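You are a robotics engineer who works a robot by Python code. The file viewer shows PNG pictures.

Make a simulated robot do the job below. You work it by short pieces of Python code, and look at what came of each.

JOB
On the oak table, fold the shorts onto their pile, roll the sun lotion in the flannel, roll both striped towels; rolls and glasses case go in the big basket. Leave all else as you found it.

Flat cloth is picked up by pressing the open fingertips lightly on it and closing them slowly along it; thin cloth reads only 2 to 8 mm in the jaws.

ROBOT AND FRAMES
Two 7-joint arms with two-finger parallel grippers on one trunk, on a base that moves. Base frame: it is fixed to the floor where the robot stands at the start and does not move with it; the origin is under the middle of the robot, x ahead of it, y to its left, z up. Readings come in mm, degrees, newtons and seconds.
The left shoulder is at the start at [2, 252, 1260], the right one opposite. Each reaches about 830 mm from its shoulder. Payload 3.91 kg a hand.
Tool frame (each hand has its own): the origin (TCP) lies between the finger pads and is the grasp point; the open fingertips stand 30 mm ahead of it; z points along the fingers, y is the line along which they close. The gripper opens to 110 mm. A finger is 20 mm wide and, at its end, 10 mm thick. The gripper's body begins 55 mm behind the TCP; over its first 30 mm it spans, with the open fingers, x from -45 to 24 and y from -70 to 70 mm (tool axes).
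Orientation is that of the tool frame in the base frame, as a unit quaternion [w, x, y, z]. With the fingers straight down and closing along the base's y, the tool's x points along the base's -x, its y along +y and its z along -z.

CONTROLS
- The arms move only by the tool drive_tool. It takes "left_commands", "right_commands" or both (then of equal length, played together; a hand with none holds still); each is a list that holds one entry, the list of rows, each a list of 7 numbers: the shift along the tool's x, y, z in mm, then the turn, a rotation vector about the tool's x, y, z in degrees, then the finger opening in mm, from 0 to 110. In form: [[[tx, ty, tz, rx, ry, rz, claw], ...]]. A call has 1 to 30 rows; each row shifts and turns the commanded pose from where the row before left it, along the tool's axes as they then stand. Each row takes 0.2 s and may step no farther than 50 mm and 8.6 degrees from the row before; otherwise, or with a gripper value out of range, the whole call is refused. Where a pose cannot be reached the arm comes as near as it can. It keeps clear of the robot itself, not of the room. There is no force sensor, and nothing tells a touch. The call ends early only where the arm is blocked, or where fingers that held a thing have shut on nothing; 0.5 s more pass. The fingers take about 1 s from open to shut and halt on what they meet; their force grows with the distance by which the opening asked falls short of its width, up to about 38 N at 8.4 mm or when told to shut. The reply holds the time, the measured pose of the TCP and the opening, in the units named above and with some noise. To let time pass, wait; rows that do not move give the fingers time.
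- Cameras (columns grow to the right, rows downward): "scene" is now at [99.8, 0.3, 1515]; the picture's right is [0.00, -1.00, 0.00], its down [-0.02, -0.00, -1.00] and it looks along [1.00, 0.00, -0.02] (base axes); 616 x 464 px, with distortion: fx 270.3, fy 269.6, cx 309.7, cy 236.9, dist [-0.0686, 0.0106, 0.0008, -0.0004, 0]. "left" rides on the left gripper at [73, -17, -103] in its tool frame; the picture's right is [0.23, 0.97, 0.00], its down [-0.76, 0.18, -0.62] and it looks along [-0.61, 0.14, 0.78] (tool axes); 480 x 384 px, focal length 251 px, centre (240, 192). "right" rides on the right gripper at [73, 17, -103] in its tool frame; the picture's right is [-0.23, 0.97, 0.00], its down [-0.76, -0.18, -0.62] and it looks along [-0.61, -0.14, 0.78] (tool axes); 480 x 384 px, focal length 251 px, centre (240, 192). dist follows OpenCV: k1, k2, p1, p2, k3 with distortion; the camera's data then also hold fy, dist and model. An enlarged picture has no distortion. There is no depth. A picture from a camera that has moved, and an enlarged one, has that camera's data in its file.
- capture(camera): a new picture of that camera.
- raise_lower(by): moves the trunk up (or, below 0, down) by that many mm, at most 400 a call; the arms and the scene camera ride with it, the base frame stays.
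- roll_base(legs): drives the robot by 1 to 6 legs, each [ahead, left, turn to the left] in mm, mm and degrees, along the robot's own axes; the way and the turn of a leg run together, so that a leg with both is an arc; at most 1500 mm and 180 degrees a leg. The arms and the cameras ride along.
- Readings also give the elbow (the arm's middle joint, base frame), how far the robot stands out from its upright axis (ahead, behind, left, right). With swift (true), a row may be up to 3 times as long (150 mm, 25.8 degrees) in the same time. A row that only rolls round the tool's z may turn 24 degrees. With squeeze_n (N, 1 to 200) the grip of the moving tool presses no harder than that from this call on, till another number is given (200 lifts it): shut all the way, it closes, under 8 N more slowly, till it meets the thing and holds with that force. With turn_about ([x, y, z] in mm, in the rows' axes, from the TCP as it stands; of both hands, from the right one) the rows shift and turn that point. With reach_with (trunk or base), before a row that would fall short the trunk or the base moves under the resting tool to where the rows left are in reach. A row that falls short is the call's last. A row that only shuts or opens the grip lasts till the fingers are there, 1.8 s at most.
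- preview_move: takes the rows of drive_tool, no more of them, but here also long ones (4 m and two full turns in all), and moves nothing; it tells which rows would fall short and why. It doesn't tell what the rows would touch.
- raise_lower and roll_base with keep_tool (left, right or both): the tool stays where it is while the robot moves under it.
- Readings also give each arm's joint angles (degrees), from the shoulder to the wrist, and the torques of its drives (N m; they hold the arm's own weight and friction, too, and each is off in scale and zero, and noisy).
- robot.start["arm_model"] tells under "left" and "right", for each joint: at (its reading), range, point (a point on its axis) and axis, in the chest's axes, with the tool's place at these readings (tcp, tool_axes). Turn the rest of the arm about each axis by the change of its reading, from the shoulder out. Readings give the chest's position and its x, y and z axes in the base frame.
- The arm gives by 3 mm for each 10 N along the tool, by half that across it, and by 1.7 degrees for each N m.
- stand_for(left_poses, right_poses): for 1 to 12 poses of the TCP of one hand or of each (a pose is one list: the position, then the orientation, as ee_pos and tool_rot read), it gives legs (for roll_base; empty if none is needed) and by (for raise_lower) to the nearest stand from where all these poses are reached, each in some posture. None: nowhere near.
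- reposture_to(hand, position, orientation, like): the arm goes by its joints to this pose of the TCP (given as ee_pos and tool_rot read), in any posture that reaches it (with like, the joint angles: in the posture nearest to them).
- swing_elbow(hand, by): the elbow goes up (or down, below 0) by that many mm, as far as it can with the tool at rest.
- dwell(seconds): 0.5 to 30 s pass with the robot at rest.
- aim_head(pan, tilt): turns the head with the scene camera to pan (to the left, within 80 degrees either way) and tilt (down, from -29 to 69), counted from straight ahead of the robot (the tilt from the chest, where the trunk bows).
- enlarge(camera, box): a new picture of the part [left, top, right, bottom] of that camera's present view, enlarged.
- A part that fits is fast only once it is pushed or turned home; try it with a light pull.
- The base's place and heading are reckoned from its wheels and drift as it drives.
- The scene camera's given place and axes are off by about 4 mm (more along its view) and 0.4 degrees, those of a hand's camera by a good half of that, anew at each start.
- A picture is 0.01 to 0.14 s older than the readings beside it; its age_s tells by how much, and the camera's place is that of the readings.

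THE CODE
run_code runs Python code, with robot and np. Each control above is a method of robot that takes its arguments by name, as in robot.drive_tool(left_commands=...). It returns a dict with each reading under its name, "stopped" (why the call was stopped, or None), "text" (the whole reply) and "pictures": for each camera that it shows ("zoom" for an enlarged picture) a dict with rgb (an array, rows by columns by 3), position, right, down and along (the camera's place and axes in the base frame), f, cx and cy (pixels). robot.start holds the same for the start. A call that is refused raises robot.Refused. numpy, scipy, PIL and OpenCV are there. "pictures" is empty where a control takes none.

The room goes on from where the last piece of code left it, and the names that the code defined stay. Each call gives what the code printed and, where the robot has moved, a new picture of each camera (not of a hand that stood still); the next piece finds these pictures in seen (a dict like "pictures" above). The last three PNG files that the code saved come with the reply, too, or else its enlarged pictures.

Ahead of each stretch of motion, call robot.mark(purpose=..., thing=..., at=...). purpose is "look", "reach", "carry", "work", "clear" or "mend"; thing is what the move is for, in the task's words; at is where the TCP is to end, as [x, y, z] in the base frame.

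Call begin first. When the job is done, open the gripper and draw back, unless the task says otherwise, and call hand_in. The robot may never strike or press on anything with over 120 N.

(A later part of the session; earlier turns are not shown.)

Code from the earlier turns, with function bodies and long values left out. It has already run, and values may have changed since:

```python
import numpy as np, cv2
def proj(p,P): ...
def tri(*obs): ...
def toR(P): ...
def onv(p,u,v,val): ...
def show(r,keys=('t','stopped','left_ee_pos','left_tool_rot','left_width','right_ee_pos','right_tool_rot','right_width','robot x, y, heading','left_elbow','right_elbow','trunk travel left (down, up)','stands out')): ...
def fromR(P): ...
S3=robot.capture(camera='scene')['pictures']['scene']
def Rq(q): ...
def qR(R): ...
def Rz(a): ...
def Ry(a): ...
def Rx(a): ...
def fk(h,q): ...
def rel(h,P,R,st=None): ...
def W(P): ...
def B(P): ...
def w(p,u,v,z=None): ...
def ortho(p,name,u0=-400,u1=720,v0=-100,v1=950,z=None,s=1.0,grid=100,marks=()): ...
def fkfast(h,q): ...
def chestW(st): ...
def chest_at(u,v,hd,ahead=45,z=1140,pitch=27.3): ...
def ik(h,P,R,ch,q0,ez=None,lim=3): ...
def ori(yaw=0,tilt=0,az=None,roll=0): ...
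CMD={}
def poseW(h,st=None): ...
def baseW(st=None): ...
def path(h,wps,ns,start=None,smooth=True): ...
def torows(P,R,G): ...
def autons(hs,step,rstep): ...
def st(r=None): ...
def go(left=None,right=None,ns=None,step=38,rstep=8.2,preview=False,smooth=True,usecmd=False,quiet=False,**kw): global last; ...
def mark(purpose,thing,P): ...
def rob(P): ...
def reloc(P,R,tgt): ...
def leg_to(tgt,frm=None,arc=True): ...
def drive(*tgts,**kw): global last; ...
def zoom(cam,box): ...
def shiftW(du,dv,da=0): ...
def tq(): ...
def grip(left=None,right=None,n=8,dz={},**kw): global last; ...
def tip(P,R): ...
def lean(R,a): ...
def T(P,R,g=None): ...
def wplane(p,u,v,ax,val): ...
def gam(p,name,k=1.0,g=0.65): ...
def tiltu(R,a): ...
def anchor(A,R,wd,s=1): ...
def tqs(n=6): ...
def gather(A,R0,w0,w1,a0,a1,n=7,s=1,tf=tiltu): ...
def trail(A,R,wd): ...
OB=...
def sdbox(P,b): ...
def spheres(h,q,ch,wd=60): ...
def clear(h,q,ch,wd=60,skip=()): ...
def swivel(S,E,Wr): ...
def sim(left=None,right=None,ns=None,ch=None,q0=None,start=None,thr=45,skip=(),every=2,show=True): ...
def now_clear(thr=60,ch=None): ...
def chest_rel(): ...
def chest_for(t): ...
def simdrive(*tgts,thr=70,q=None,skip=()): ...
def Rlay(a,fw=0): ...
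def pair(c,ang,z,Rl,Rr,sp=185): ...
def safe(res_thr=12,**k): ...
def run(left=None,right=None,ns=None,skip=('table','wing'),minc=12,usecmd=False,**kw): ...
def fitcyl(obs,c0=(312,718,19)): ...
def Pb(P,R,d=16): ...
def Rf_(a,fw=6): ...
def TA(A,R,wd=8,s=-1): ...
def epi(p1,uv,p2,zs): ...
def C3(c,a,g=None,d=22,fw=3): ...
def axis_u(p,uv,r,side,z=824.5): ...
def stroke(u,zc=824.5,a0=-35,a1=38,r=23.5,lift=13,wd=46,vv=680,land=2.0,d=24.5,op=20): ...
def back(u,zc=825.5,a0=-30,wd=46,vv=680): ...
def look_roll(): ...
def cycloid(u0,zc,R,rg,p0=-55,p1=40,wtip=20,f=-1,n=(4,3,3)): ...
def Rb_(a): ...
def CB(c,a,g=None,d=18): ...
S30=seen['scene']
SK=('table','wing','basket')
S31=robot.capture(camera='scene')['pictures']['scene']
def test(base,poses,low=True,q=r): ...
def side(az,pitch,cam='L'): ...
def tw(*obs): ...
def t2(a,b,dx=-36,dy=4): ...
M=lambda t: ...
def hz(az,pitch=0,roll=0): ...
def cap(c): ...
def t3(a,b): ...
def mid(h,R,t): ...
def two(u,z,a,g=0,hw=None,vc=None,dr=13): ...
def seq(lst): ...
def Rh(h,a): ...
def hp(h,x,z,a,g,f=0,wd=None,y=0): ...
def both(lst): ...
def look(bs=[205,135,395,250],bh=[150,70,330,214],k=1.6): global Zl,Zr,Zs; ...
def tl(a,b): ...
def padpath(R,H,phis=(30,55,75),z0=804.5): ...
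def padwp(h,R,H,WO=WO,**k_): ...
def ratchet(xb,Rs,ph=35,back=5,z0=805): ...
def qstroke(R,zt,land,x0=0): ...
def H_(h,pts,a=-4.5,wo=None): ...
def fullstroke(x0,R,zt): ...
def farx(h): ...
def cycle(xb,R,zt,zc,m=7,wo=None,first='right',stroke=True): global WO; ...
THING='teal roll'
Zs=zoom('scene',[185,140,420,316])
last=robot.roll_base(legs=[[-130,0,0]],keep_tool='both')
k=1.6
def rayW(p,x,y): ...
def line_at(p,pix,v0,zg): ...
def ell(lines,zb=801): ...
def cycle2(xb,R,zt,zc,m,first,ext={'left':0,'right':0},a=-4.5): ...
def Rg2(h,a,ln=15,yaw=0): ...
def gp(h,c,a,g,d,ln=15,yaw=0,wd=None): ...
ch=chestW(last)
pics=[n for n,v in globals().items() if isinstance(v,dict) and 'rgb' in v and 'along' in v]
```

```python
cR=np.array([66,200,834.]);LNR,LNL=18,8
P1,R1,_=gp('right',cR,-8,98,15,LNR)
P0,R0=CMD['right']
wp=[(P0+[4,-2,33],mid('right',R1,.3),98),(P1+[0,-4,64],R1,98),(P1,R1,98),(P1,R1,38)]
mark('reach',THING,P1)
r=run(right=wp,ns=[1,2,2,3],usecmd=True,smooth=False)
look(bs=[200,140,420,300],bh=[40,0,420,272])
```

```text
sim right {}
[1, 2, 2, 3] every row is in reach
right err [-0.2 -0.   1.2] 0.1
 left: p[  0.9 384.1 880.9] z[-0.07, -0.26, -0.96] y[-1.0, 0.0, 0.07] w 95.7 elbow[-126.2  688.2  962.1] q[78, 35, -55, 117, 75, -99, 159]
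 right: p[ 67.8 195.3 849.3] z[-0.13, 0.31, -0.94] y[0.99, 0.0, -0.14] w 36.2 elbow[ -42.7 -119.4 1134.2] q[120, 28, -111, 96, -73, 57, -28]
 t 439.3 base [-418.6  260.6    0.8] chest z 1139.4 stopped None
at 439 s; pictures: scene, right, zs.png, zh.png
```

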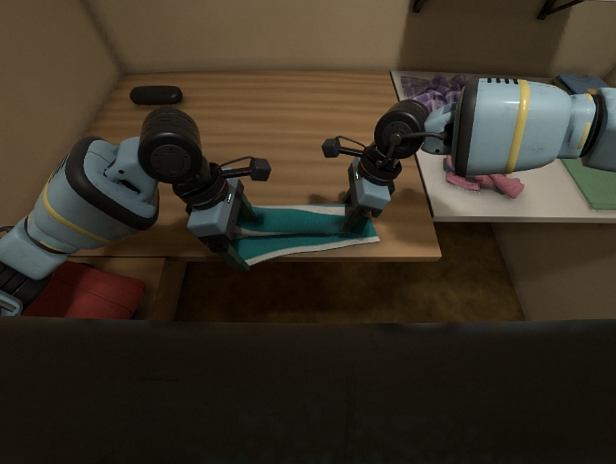

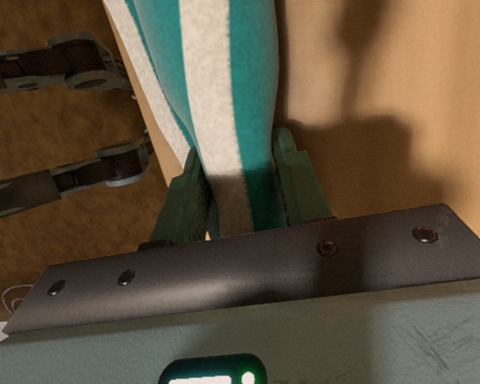

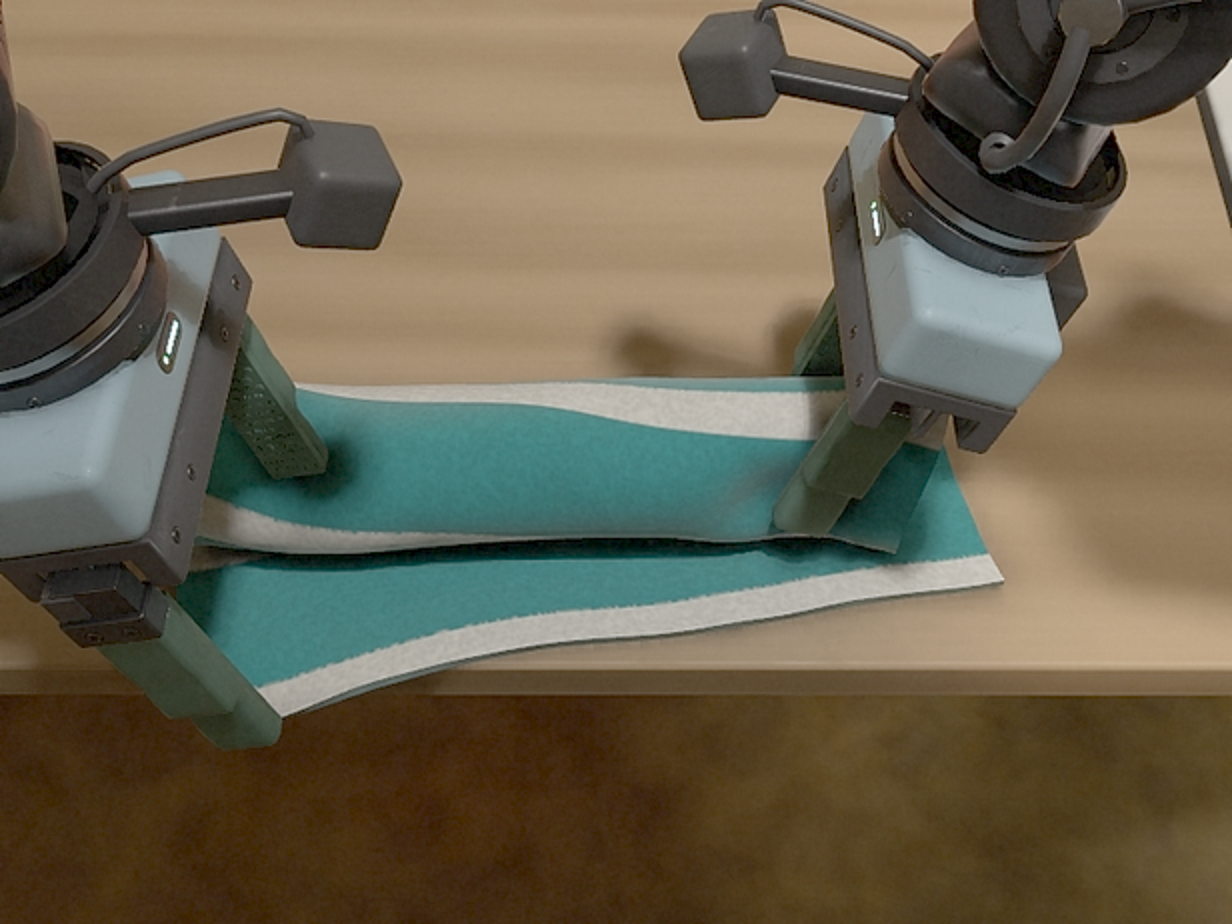

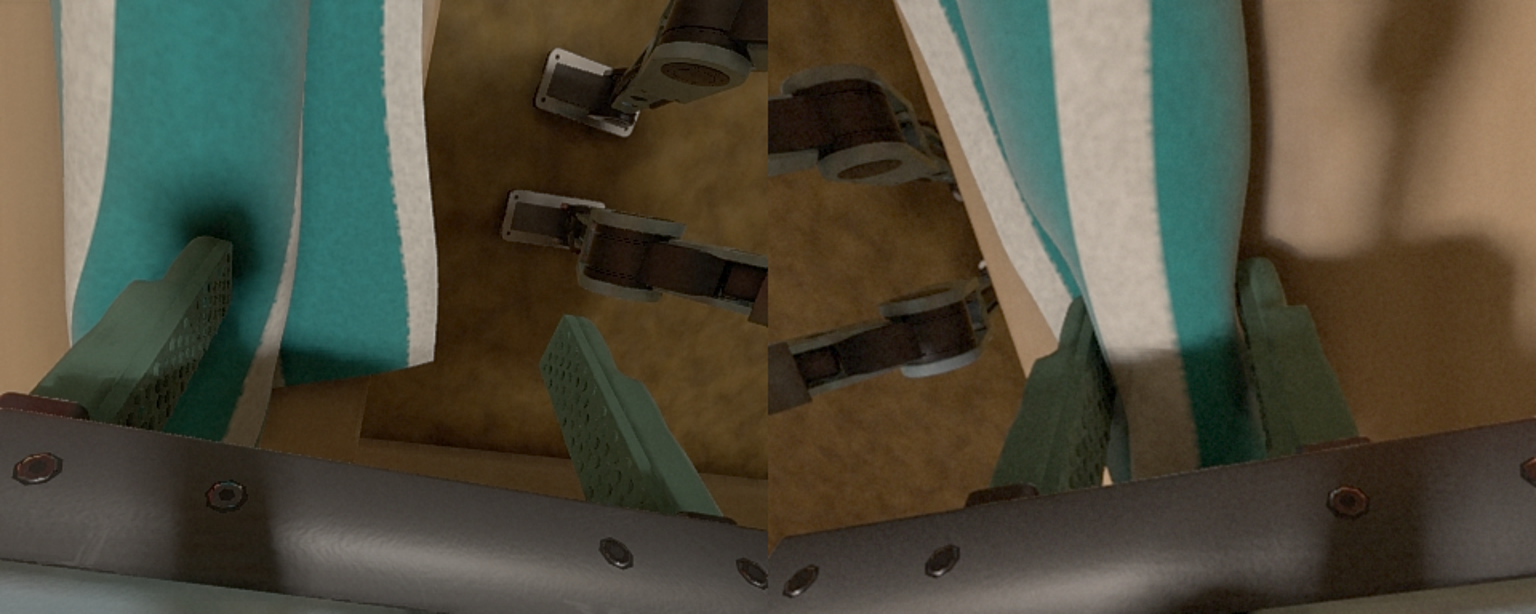

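```python
print('right end',w(Zs,897/2,550/2,815),w(Zs,940/2,450/2,858))
cL=np.array([66,352,835.])
P1,R1,_=gp('left',cL,-25,100,1,LNL);P2,_,_=gp('left',cL,-25,38,12,LNL)
P0,R0=CMD['left']
wp=[(P0+[10,-3,38],mid('left',R1,.36),98),(P1+[0,0,70],R1,100),(P1,R1,100),(P2,R1,38)]
mark('reach',THING,P2)
r=run(left=wp,ns=[1,2,2,3],usecmd=True,smooth=False)
look(bs=[200,140,420,300],bh=[40,0,420,272])
```

```text
right end [ 42.2 161.7 815. ] [ 57.4 152.6 858. ]
 sim left {'pile': (32, 'elbow', 1)}
[1, 2, 2, 3] every row is in reach
left err [-0.6  0.4  0.7] 0.3
 left: p[ 73.  354.9 851.9] z[-0.42, -0.14, -0.9] y[-0.91, 0.0, 0.42] w 38.3 elbow[ -50.9  612.3 1034.9] q[99, 22, -80, 78, 98, -97, 147]
 right: p[ 67.8 195.3 849.2] z[-0.13, 0.31, -0.94] y[0.99, 0.0, -0.14] w 36.2 elbow[ -42.8 -120.2 1134.2] q[120, 28, -111, 96, -73, 57, -28]
 t 441.2 base [-418.5  260.6    0.8] chest z 1139.2 stopped None
at 441 s; pictures: scene, left, zs.png, zh.png
```

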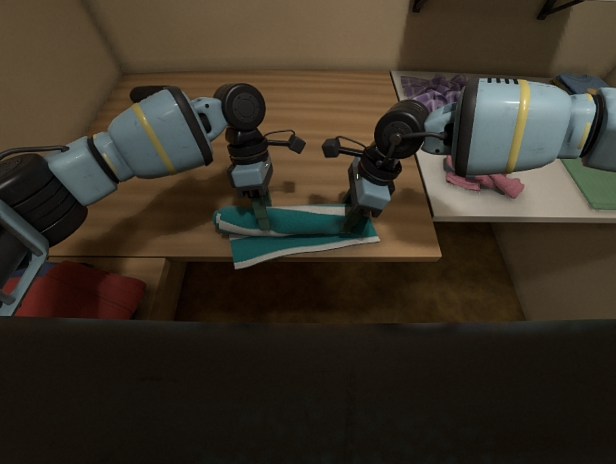

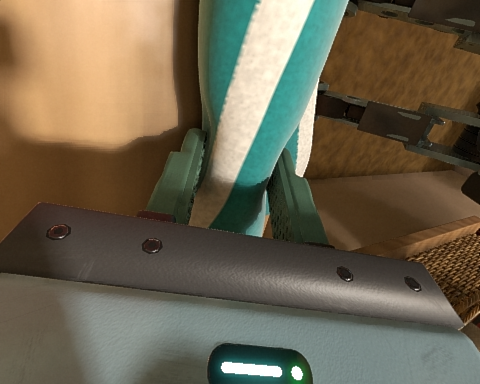

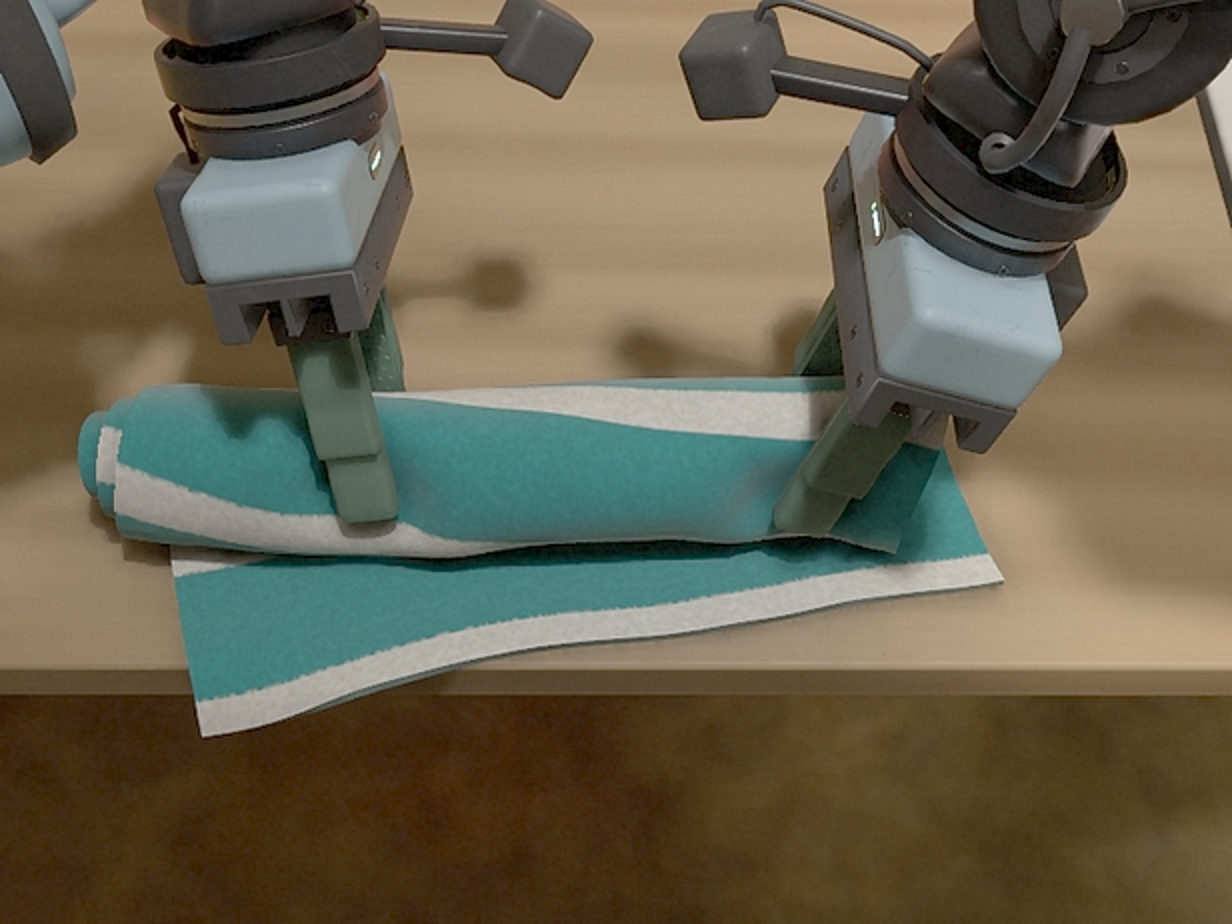

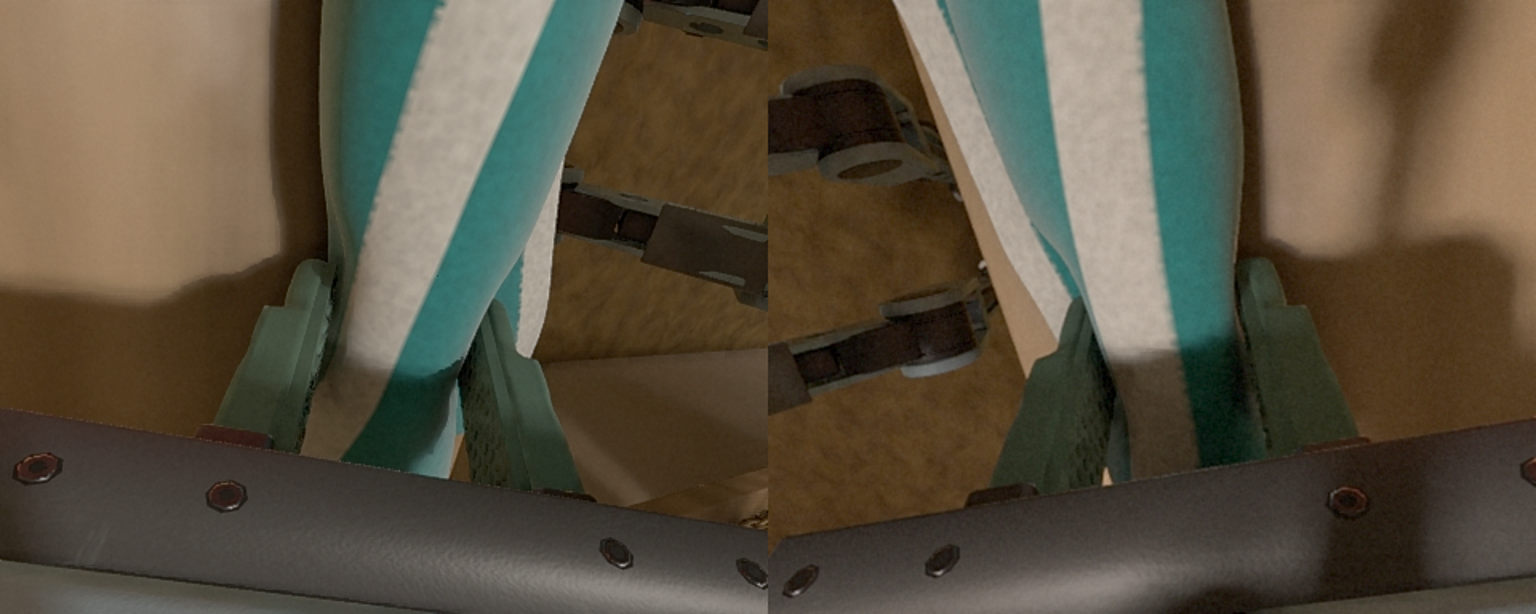

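```python
print('left end',w(Zs,80/2,450/2,835),w(Zs,115/2,490/2,845),w(Zs,203/2,736/2,803),w(Zs,1004/2,582/2,803))
TB=(-470,105,92)
def rollpose(u,v,z,a,g=38,yaw=90,da=0,off=(64,-88),d=(12,15)):
    o=[]
    for h,s,dd,ln,aa in(('left',off[0],d[0],LNL,a+da),('right',off[1],d[1],LNR,a)):
        c=np.array([u,v,z],float)+Rz(yaw)@np.array([0,s,0]);o.append(gp(h,c,aa,g,dd,ln,yaw))
    return o
cp_=rollpose(-528,598,1015,12)
cn=[reloc(P,R,TB)+(38,) for P,R,g in cp_]
print(cn[0][0],cn[1][0])
lw=[(CMD['left'][0]+[12,0,50],mid('left',cn[0][1],.35),38),cn[0]];rw=[(CMD['right'][0]+[12,0,50],mid('right',cn[1][1],.35),38),cn[1]]
qs=sim(left=lw,right=rw,ns=[2,4])
for tg in[((-440,135,25),TB),((-430,120,35),TB),(TB,)]:
    simdrive(*tg,q=qs)
```

```text
left end [ 69.8 461.8 835. ] [ 46.2 441.8 845. ] [-29.1 409.6 803. ] [ 35.8 120.5 803. ]
[  73.3  374.8 1032.4] [  70.7  215.7 1029. ]
 sim left ikerr 0.0 q [115, 34, -72, 110, 85, -95, 162] elbow [ -66.1  680.  1127.9] {'shelf': (42, 'upper', 6)}
 sim right ikerr 0.0 q [141, 30, -105, 110, -80, 61, -12] elbow [ -70.7 -130.7 1245.2] {}
{('left', 'shelf'): (-46, 'elbow', [-449.0, 132.0, 39.0]), ('left', 'towels'): (-15, 'elbow', [-452.0, 130.0, 44.0]), ('left', 'teapot'): (23, 'elbow', [-465.0, 117.0, 73.0]), ('left', 'bracket'): (31, 'elbow', [-440.0, 162.0, 20.0]), ('left', 'bracket2'): (68, 'elbow', [-460.0, 125.0, 58.0])}
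{('left', 'shelf'): (-50, 'elbow', [-436.0, 171.0, 23.0]), ('left', 'towels'): (-10, 'elbow', [-440.0, 120.0, 47.0]), ('left', 'teapot'): (27, 'elbow', [-458.0, 115.0, 72.0]), ('left', 'bracket'): (11, 'elbow', [-435.0, 181.0, 20.0])}
{('left', 'shelf'): (-59, 'fore', [-472.0, 206.0, 40.0]), ('left', 'towels'): (-25, 'fore', [-480.0, 181.0, 53.0]), ('left', 'teapot'): (13, 'elbow', [-482.0, 142.0, 72.0]), ('left', 'bracket'): (-47, 'elbow', [-450.0, 238.0, 20.0]), ('left', 'bracket2'): (19, 'elbow', [-482.0, 168.0, 59.0]), ('right', 'shelf'): (69, 'body', [-475.0, 117.0, 85.0])}
at 441 s; pictures: none, as the robot has not moved
```

```python
TB=(-470,85,92)
for vv_,zz_ in((598,1015),(610,1000)):
    cp_=rollpose(-528,vv_,zz_,12)
    cn=[reloc(P,R,TB)+(38,) for P,R,g in cp_]
    lw=[(CMD['left'][0]+[12,0,50],mid('left',cn[0][1],.35),38),cn[0]];rw=[(CMD['right'][0]+[12,0,50],mid('right',cn[1][1],.35),38),cn[1]]
    qs=sim(left=lw,right=rw,ns=[2,4])
    for tg in[((-400,70,22),TB),((-380,60,30),TB),((-350,90,25),(-440,40,70),TB)]:
        print(tg);simdrive(*tg,q=qs)
```

```text
sim left ikerr 0.0 q [115, 33, -72, 106, 84, -95, 159] elbow [ -62.5  673.5 1128.9] {}
 sim right ikerr 0.0 q [140, 29, -105, 106, -78, 61, -16] elbow [ -66.5 -125.5 1241.3] {}
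((-400, 70, 22), (-470, 85, 92))
{('left', 'shelf'): (-5, 'elbow', [-417.0, 83.0, 42.0]), ('left', 'towels'): (20, 'elbow', [-422.0, 85.0, 47.0]), ('left', 'teapot'): (45, 'elbow', [-449.0, 90.0, 72.0])}
((-380, 60, 30), (-470, 85, 92))
{('left', 'shelf'): (4, 'elbow', [-402.0, 77.0, 48.0]), ('left', 'towels'): (26, 'elbow', [-408.0, 80.0, 52.0]), ('left', 'teapot'): (47, 'elbow', [-442.0, 88.0, 74.0])}
((-350, 90, 25), (-440, 40, 70), (-470, 85, 92))
{('left', 'shelf'): (-4, 'elbow', [-379.0, 83.0, 38.0]), ('left', 'towels'): (34, 'elbow', [-406.0, 70.0, 51.0])}
 sim left ikerr 0.0 q [114, 32, -74, 104, 83, -93, 157] elbow [ -61.2  670.8 1121.9] {}
 sim right ikerr 0.0 q [138, 29, -106, 103, -79, 60, -17] elbow [ -61.5 -121.9 1232.4] {}
((-400, 70, 22), (-470, 85, 92))
{('left', 'shelf'): (-1, 'elbow', [-417.0, 83.0, 42.0]), ('left', 'towels'): (25, 'elbow', [-427.0, 87.0, 52.0]), ('left', 'teapot'): (41, 'elbow', [-449.0, 90.0, 72.0]), ('right', 'shelf'): (67, 'body', [-470.0, 85.0, 92.0])}
((-380, 60, 30), (-470, 85, 92))
{('left', 'shelf'): (7, 'elbow', [-402.0, 77.0, 48.0]), ('left', 'towels'): (31, 'elbow', [-408.0, 80.0, 52.0]), ('left', 'teapot'): (43, 'elbow', [-442.0, 88.0, 74.0]), ('right', 'shelf'): (67, 'body', [-470.0, 85.0, 92.0])}
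((-350, 90, 25), (-440, 40, 70), (-470, 85, 92))
{('left', 'shelf'): (0, 'elbow', [-379.0, 83.0, 38.0]), ('left', 'towels'): (38, 'elbow', [-406.0, 70.0, 51.0]), ('left', 'teapot'): (69, 'elbow', [-445.0, 51.0, 75.0]), ('right', 'shelf'): (67, 'body', [-470.0, 85.0, 92.0])}
at 441 s; pictures: none, as the robot has not moved
```

```python
cp_=rollpose(-528,615,1005,18,da=4)
cn=[reloc(P,R,TB)+(38,) for P,R,g in cp_]
lw=[(CMD['left'][0]+[10,0,40],mid('left',cn[0][1],.35),38),cn[0]];rw=[(CMD['right'][0]+[10,0,40],mid('right',cn[1][1],.35),38),cn[1]]
mark('carry',THING,(cn[0][0]+cn[1][0])/2)
r=run(left=lw,right=rw,ns=[2,4],usecmd=True)
Za=zoom('scene',[190,60,430,240]);gam(Za,'/tmp/a.png',1.6,0.55)
for tg in[((-380,60,30),TB),((-370,35,35),TB)]:
    print(tg);simdrive(*tg)
```

```text
sim left {'shelf': (42, 'upper', 6)}
 sim right {}
[2, 4] every row is in reach
left err [-1.   0.8  0.3] 0.2
right err [-1.1  0.1  0.4] 0.3
 left: p[ 106.3  374.9 1021.8] z[0.37, -0.15, -0.92] y[-0.93, 0.02, -0.38] w 38.0 elbow[ -68.8  684.5 1125. ] q[115, 35, -75, 111, 74, -89, 161]
 right: p[ 105.1  215.  1019. ] z[0.3, 0.31, -0.9] y[0.95, -0.02, 0.31] w 36.5 elbow[ -65.6 -125.6 1240.3] q[140, 29, -108, 107, -86, 57, -13]
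 t 443.1 base [-418.5  260.6    0.8] chest z 1139.5 stopped None
((-380, 60, 30), (-470, 85, 92))
{('left', 'shelf'): (-2, 'elbow', [-401.0, 115.0, 22.0]), ('left', 'towels'): (27, 'elbow', [-408.0, 80.0, 52.0]), ('left', 'teapot'): (42, 'elbow', [-442.0, 88.0, 74.0]), ('left', 'bracket'): (69, 'elbow', [-409.0, 143.0, 17.0])}
((-370, 35, 35), (-470, 85, 92))
{('left', 'shelf'): (-6, 'elbow', [-403.0, 112.0, 23.0]), ('left', 'towels'): (44, 'elbow', [-393.0, 59.0, 51.0]), ('left', 'teapot'): (50, 'elbow', [-437.0, 81.0, 76.0]), ('left', 'bracket'): (64, 'elbow', [-411.0, 144.0, 18.0])}
at 443 s; pictures: scene, right, left, a.png
```

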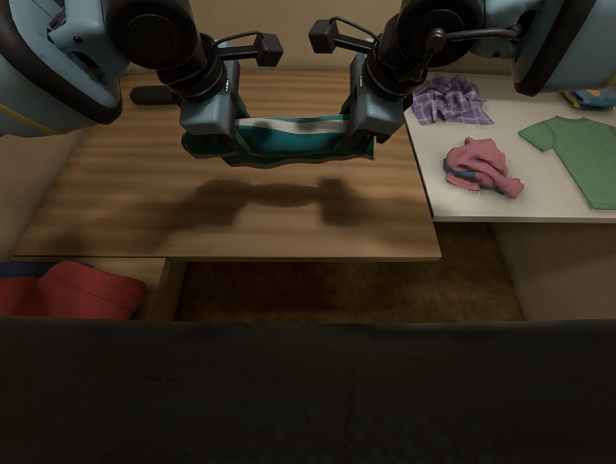

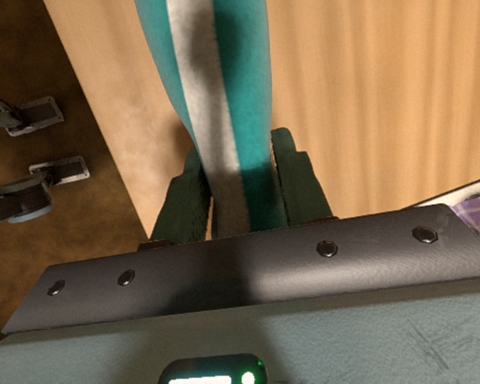

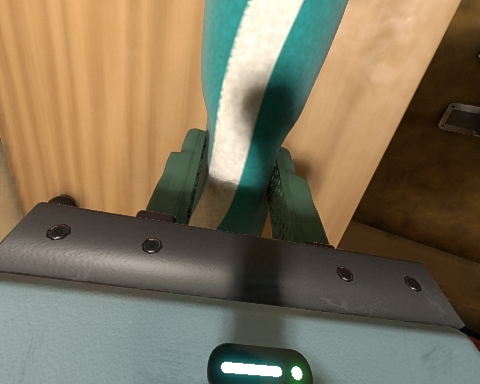

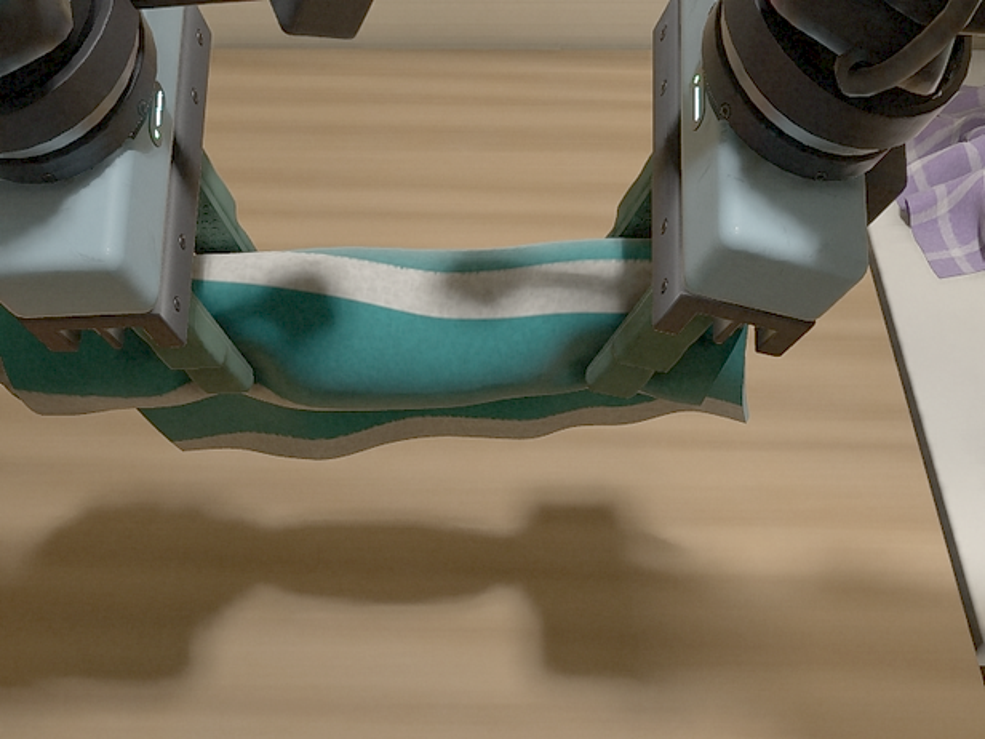

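```python
print({k_:v for k_,v in last.items() if 'stand' in k_ or 'out' in k_})
def greyc(*tgts):
    frm=baseW();best=(1e9,)
    poly=np.array([(40,150),(-100,195),(-200,160),(-290,120),(-290,60),(-290,0),(-290,-60),(-290,-120),(-200,-160),(-100,-195),(40,-150)],float)
    for tg in tgts:
        lg=leg_to(tg,frm)
        for s in np.linspace(0,1,15):
            t=lg[2]*s;d=Rz(frm[2]+t/2)@np.array([lg[0]*s,lg[1]*s,0])*np.sinc(t/360);b=(frm[0]+d[0],frm[1]+d[1],frm[2]+t)
            pts=np.array([b[0],b[1],0])+np.c_[poly,np.full(len(poly),700)]@Rz(b[2]).T
            dd=sdbox(pts,OB['grey']).min()
            if dd<best[0]:best=(round(dd),np.round(b).tolist())
        frm=tg
    print('grey',best)
for tg in[((-340,80,15),(-385,35,55),TB),((-350,50,18),TB),((-330,30,25),TB),((-360,70,10),(-400,30,50),TB)]:
    print(tg);simdrive(*tg);greyc(*tg)
```

```text
{"left joints allow a turn about the tool's z of": [330.0, -10.0], "right joints allow a turn about the tool's z of": [210.0, -160.0], 'stands out': [560.0, 290.0, 490.0, 460.0]}
((-340, 80, 15), (-385, 35, 55), (-470, 85, 92))
{('left', 'shelf'): (15, 'elbow', [-366.0, 61.0, 35.0]), ('left', 'towels'): (59, 'elbow', [-381.0, 43.0, 49.0]), ('left', 'teapot'): (61, 'elbow', [-430.0, 70.0, 76.0])}
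grey (56, [-470.0, 85.0, 92.0])
((-350, 50, 18), (-470, 85, 92))
{('left', 'shelf'): (-4, 'elbow', [-386.0, 81.0, 44.0]), ('left', 'towels'): (21, 'elbow', [-395.0, 84.0, 50.0]), ('left', 'teapot'): (44, 'elbow', [-442.0, 91.0, 76.0])}
grey (56, [-470.0, 85.0, 92.0])
((-330, 30, 25), (-470, 85, 92))
{('left', 'shelf'): (12, 'elbow', [-371.0, 69.0, 49.0]), ('left', 'towels'): (35, 'elbow', [-381.0, 74.0, 54.0]), ('left', 'teapot'): (49, 'elbow', [-425.0, 87.0, 73.0])}
grey (56, [-470.0, 85.0, 92.0])
((-360, 70, 10), (-400, 30, 50), (-470, 85, 92))
{('left', 'shelf'): (28, 'elbow', [-389.0, 47.0, 36.0]), ('left', 'towels'): (66, 'elbow', [-398.0, 34.0, 47.0]), ('left', 'teapot'): (57, 'elbow', [-435.0, 68.0, 74.0])}
grey (37, [-394.0, 41.0, 41.0])
at 443 s; pictures: none, as the robot has not moved
```

```python
ch=chestW(last);chb=chest_for(TB)
place=[(640,975,18),(670,925,20),(715,880,28),(752,852,36),(768,842,41)]
for ez in(1125,1075,1050):
    ql,e,E,Wr=ik('left',*CMD['left'],ch,last['left_joint angles'],ez=ez);print(ez,e,ql.round(),E)
    q={'left':ql,'right':np.array(last['right_joint angles'])}
    simdrive((-370,70,14),(-410,50,52),TB,q=q)
    st_={h:(cp_[i][0],cp_[i][1]) for i,h in enumerate(('left','right'))}
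    wps=[rollpose(-528,v_,z_,a_) for v_,z_,a_ in place]
    sim(left=[x[0] for x in wps],right=[x[1] for x in wps],ns=[2]*5,ch=chb,q0=q,start=st_,skip=SK,every=1)
greyc((-370,70,14),(-410,50,52),TB)
```

```text
1125 3.2268449218130674e-05 [115.  35. -75. 111.  74. -89. 160.] [ -68.   683.3 1125. ]
{('left', 'shelf'): (15, 'elbow', [-397.0, 60.0, 38.0]), ('left', 'towels'): (47, 'elbow', [-408.0, 52.0, 49.0]), ('left', 'teapot'): (52, 'elbow', [-441.0, 75.0, 75.0])}
 sim left ikerr 0.0 q [99, 26, -85, 83, 41, -56, 154] elbow [-854.7  434.6 1034. ] {'shelf': (44, 'wrist', 4), 'teapot': (25, 'fore', 9), 'rimF': (25, 'fore', 10), 'rimL': (27, 'fore', 10)}
 sim right ikerr 0.0 q [117, 20, -115, 81, -130, 35, -4] elbow [-143.7  482.7 1116.6] {'shelf': (44, 'wrist', 4), 'rimF': (31, 'wrist', 10), 'rimR': (18, 'wrist', 10)}
1075 0.0007501957219328594 [104.  31. -62. 111.  67. -99. 157.] [ -64.2  667.3 1075.4]
{('left', 'shelf'): (48, 'elbow', [-397.0, 60.0, 38.0]), ('left', 'teapot'): (33, 'elbow', [-441.0, 75.0, 75.0])}
 sim left ikerr 0.0 q [91, 25, -72, 83, 36, -62, 146] elbow [-847.3  423.   997. ] {'shelf': (44, 'wrist', 4), 'counter': (34, 'fore', 10), 'teapot': (31, 'fore', 8), 'rimF': (13, 'fore', 10), 'rimL': (15, 'fore', 10)}
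 sim right ikerr 0.0 q [117, 20, -115, 81, -130, 35, -4] elbow [-143.7  482.7 1116.6] {'shelf': (44, 'wrist', 4), 'rimF': (31, 'wrist', 10), 'rimR': (18, 'wrist', 10)}
1050 0.0011874873279805569 [  99.   29.  -55.  111.   64. -104.  155.] [ -63.7  654.8 1050.6]
{('left', 'shelf'): (61, 'body', [-446.0, 77.0, 78.0]), ('left', 'basket'): (61, 'elbow', [-424.0, 64.0, 63.0]), ('left', 'teapot'): (36, 'elbow', [-441.0, 75.0, 75.0]), ('left', 'rimF'): (61, 'elbow', [-424.0, 64.0, 63.0]), ('left', 'rimR'): (61, 'elbow', [-395.0, 62.0, 36.0]), ('left', 'rimL'): (65, 'elbow', [-437.0, 73.0, 72.0])}
 sim left ikerr 0.0 q [87, 23, -66, 83, 34, -64, 142] elbow [-840.5  416.7  979.1] {'shelf': (44, 'wrist', 4), 'counter': (29, 'fore', 10), 'teapot': (34, 'fore', 8), 'rimF': (8, 'fore', 10), 'rimL': (10, 'fore', 10)}
 sim right ikerr 0.0 q [117, 20, -115, 81, -130, 35, -4] elbow [-143.7  482.7 1116.6] {'shelf': (44, 'wrist', 4), 'rimF': (31, 'wrist', 10), 'rimR': (18, 'wrist', 10)}
grey (46, [-403.0, 56.0, 44.0])
at 443 s; pictures: none, as the robot has not moved
```

```python
mark('carry',THING,(cp_[0][0]+cp_[1][0])/2)
last=robot.swing_elbow(hand='left',by=-42);st()
legs=((-370,65,13),(-405,45,52),TB)
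simdrive(*legs);greyc(*legs)
r=drive(*legs)
for h in('left','right'): CMD[h]=poseW(h)
S50=r['pictures']['scene'];gam(S50,'/tmp/a.png',2.0,0.55)
```

```text
left: p[ 106.6  374.2 1021.1] z[0.37, -0.15, -0.92] y[-0.93, 0.02, -0.38] w 38.0 elbow[ -65.   673.7 1089.8] q[107, 33, -66, 111, 70, -96, 158]
 right: p[ 105.3  214.8 1018.7] z[0.3, 0.31, -0.9] y[0.95, -0.02, 0.31] w 36.5 elbow[ -65.6 -125.6 1240.3] q[140, 29, -108, 107, -86, 57, -13]
 t 443.9 base [-418.6  260.6    0.8] chest z 1139.4 stopped None
{('left', 'shelf'): (40, 'elbow', [-394.0, 55.0, 38.0]), ('left', 'teapot'): (37, 'elbow', [-439.0, 74.0, 75.0])}
grey (44, [-397.0, 53.0, 41.0])
legs [[24.8, -200.4, 12.2], [-41.1, 2.0, 39.0], [18.3, 75.7, 40.0]] took 18.0
 left: p[-579.4  616.3 1020.7] z[0.15, 0.37, -0.92] y[-0.02, -0.93, -0.38] w 38.0 elbow[-879.9  445.7 1090. ] q[107, 33, -66, 111, 70, -95, 158]
 right: p[-419.7  614.  1018.3] z[-0.3, 0.3, -0.9] y[0.03, 0.95, 0.31] w 36.5 elbow[ -80.2  440.4 1240.1] q[140, 29, -108, 107, -86, 57, -13]
 t 461.9 base [-469.6   89.8   90.3] chest z 1139.4 stopped None
Traceback (most recent call last):
  File "code223", line 7, in <module>
    S50=r['pictures']['scene'];gam(S50,'/tmp/a.png',2.0,0.55)
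        ~~~~~~~~~~~~~^^^^^^^^^
KeyError: 'scene'
at 462 s; pictures: scene, right, left
```

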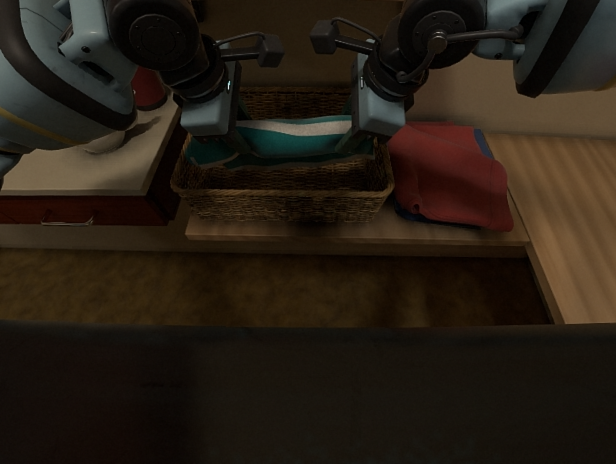

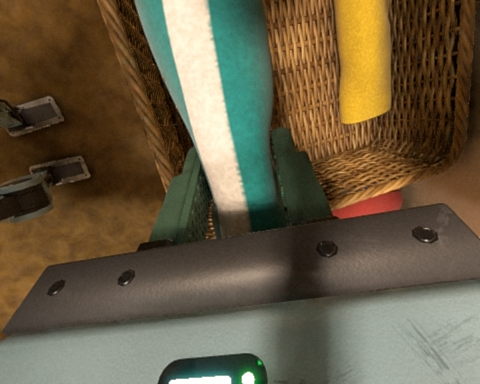

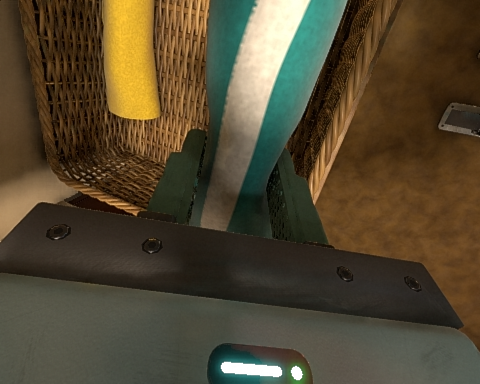

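```python
S50=seen['scene'];L50=seen['left'];R50=seen['right']
Za=zoom('scene',[150,120,350,270]);Zb=zoom('scene',[420,170,600,305])
gam(Za,'/tmp/a.png',1.6,0.5);gam(Zb,'/tmp/b.png',1.6,0.5)
gam({'rgb':np.hstack([L50['rgb'],R50['rgb']])},'/tmp/c.png',1.6,0.7)
```

```text
at 463 s; pictures: a.png, b.png, c.png
```

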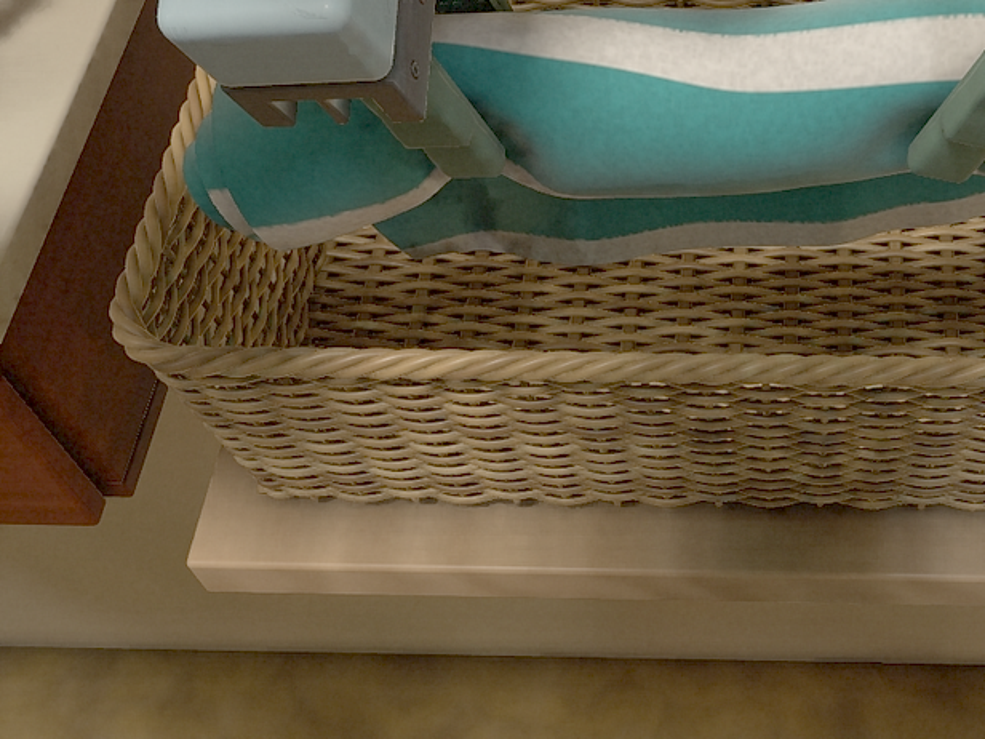

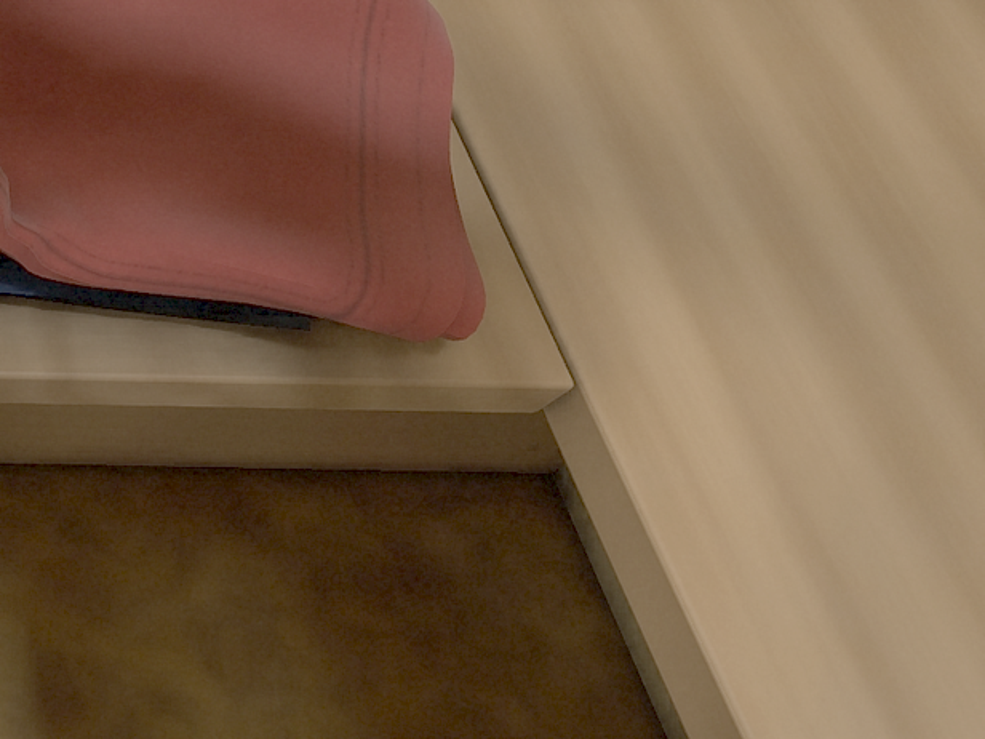

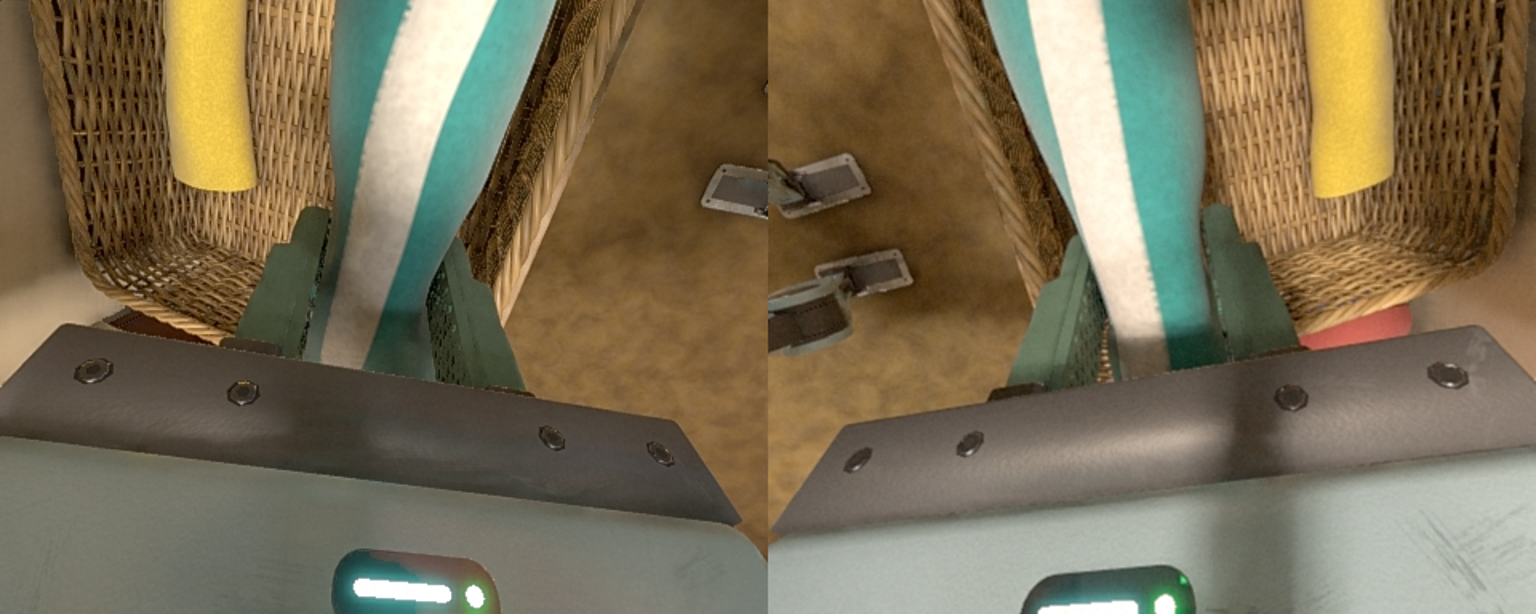

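```python
def recal(a,b,A,Bb):
    """a,b measured (W now); A,Bb their true W places"""
    a,b,A,Bb=[np.array(x,float)[:2] for x in(a,b,A,Bb)]
    da=np.degrees(np.arctan2(*(b-a)[::-1])-np.arctan2(*(Bb-A)[::-1]));da=(da+180)%360-180
    o=(a+b)/2-Rz(da)[:2,:2]@((A+Bb)/2);print('shift',o.round(1),round(da,2),'len',np.linalg.norm(b-a).round(1),np.linalg.norm(Bb-A).round(1));shiftW(o[0],o[1],da)
    for h in('left','right'): CMD[h]=poseW(h)
a=w(Za,187/k,562/k);b=w(Zb,576/k,387/k);print(a,b,w(Zb,745/k,735/k))
recal(a,b,(-738,557),(0,557));st()
print('flannel L',[w(L50,x/k,y/k,830) for x,y in[(163,20),(246,20),(173,175),(257,185)]])
print('flannel R',[w(R50,(x-768)/k,y/k,830) for x,y in[(1305,20),(1388,20),(1315,195),(1393,175)]])
print('floor end L',w(L50,200/k,243/k,806),'R',w(R50,(1330-768)/k,240/k,806))
print('rim',w(Za,130/k,300/k,910),w(Za,500/k,360/k,910),w(S50,392,180,910),w(L50,60/k,150/k,910),w(R50,(1522-768)/k,150/k,910),w(L50,160/k,312/k,910),w(R50,(1400-768)/k,297/k,910))
print('roll ends',w(Za,183/k,165/k,995),w(S50,375,150,990))
print('teapot base',[w(S50,x,y,905) for x,y in[(80,150),(100,155),(120,147),(128,135)]],'counter',w(S50,146,194,905),w(S50,180,110,905))
```

```text
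[-734.7  561.7  801. ] [  3.  546.8 801. ] [  3.1 400.2 801. ]
shift [ -8.1 -10.1] -1.15 len 737.8 738.0
 left: p[-583.8  614.7 1020.7] z[0.14, 0.37, -0.92] y[-0.01, -0.93, -0.38] w 38.0 elbow[-880.8  438.2 1090. ] q[107, 33, -66, 111, 70, -95, 158]
 right: p[-424.1  615.6 1018.3] z[-0.31, 0.29, -0.9] y[0.01, 0.95, 0.31] w 36.5 elbow[ -81.1  449.  1240.1] q[140, 29, -108, 107, -86, 57, -13]
 t 461.9 base [-463.4   90.5   91.5] chest z 1139.4 stopped None
flannel L [array([-529. ,  888.9,  830. ]), array([-515.4,  812.6,  830. ]), array([-649.3,  884.6,  830. ]), array([-631.9,  794.2,  830. ])]
flannel R [array([-531.1,  804.7,  830. ]), array([-520.3,  875.1,  830. ]), array([-405. ,  800.6,  830. ]), array([-404. ,  876.5,  830. ])]
floor end L [-721.9  875.6  806. ] R [-356.   828.2  806. ]
rim [-729.4  610.1  910. ] [-582.4  583.9  910. ] [-323.5  617.9  910. ] [-628.1  910.8  910. ] [-412.   905.9  910. ] [-736.6  824.8  910. ] [-333.4  806.8  910. ]
roll ends [-669.   591.6  995. ] [-372.6  607.   990. ]
teapot base [array([-969.1,  698.9,  905. ]), array([-915.1,  682.8,  905. ]), array([-879.9,  706.3,  905. ]), array([-877. ,  744.3,  905. ])] counter [-776.5  579.5  905. ] [-783.3  830.7  905. ]
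at 463 s; pictures: none, as the robot has not moved
```

```python
OB['teapot']=[-1040,-805,640,830,900,1050];OB['counter'][1]=-765
place=[(640,965,18),(668,915,21),(702,882,28),(742,857,35),(770,846,40)]
wps=[rollpose(-532,v_,z_,a_,da=3) for v_,z_,a_ in place]
mark('carry',THING,(wps[-1][0][0]+wps[-1][1][0])/2)
r=run(left=[x[0] for x in wps],right=[x[1] for x in wps],ns=[2,2,2,2,2],skip=SK,usecmd=True)
look(bs=[190,70,400,228],bh=[40,0,420,272])
```

```text
sim left {'counter': (41, 'fore', 10), 'rimF': (16, 'fore', 10), 'rimL': (17, 'fore', 10)}
 sim right {'rimF': (26, 'body', 5), 'rimR': (22, 'body', 10)}
[2, 2, 2, 2, 2] every row is in reach
left err [ 0.1 -0.7  1.3] 0.3
right err [ 0.3 -1.   0.8] 0.1
 left: p[-598.4  757.1  860.3] z[0.14, 0.67, -0.73] y[-0.0, -0.73, -0.68] w 37.7 elbow[-856.8  426.1 1007.1] q[92, 29, -75, 87, 36, -60, 149]
 right: p[-439.   759.8  857.7] z[-0.31, 0.61, -0.73] y[-0.0, 0.77, 0.64] w 36.5 elbow[-147.5  488.7 1126.1] q[119, 17, -117, 80, -127, 35, -4]
 t 465.1 base [-463.3   90.3   91.5] chest z 1140.2 stopped None
at 465 s; pictures: scene, right, left, zs.png, zh.png
```

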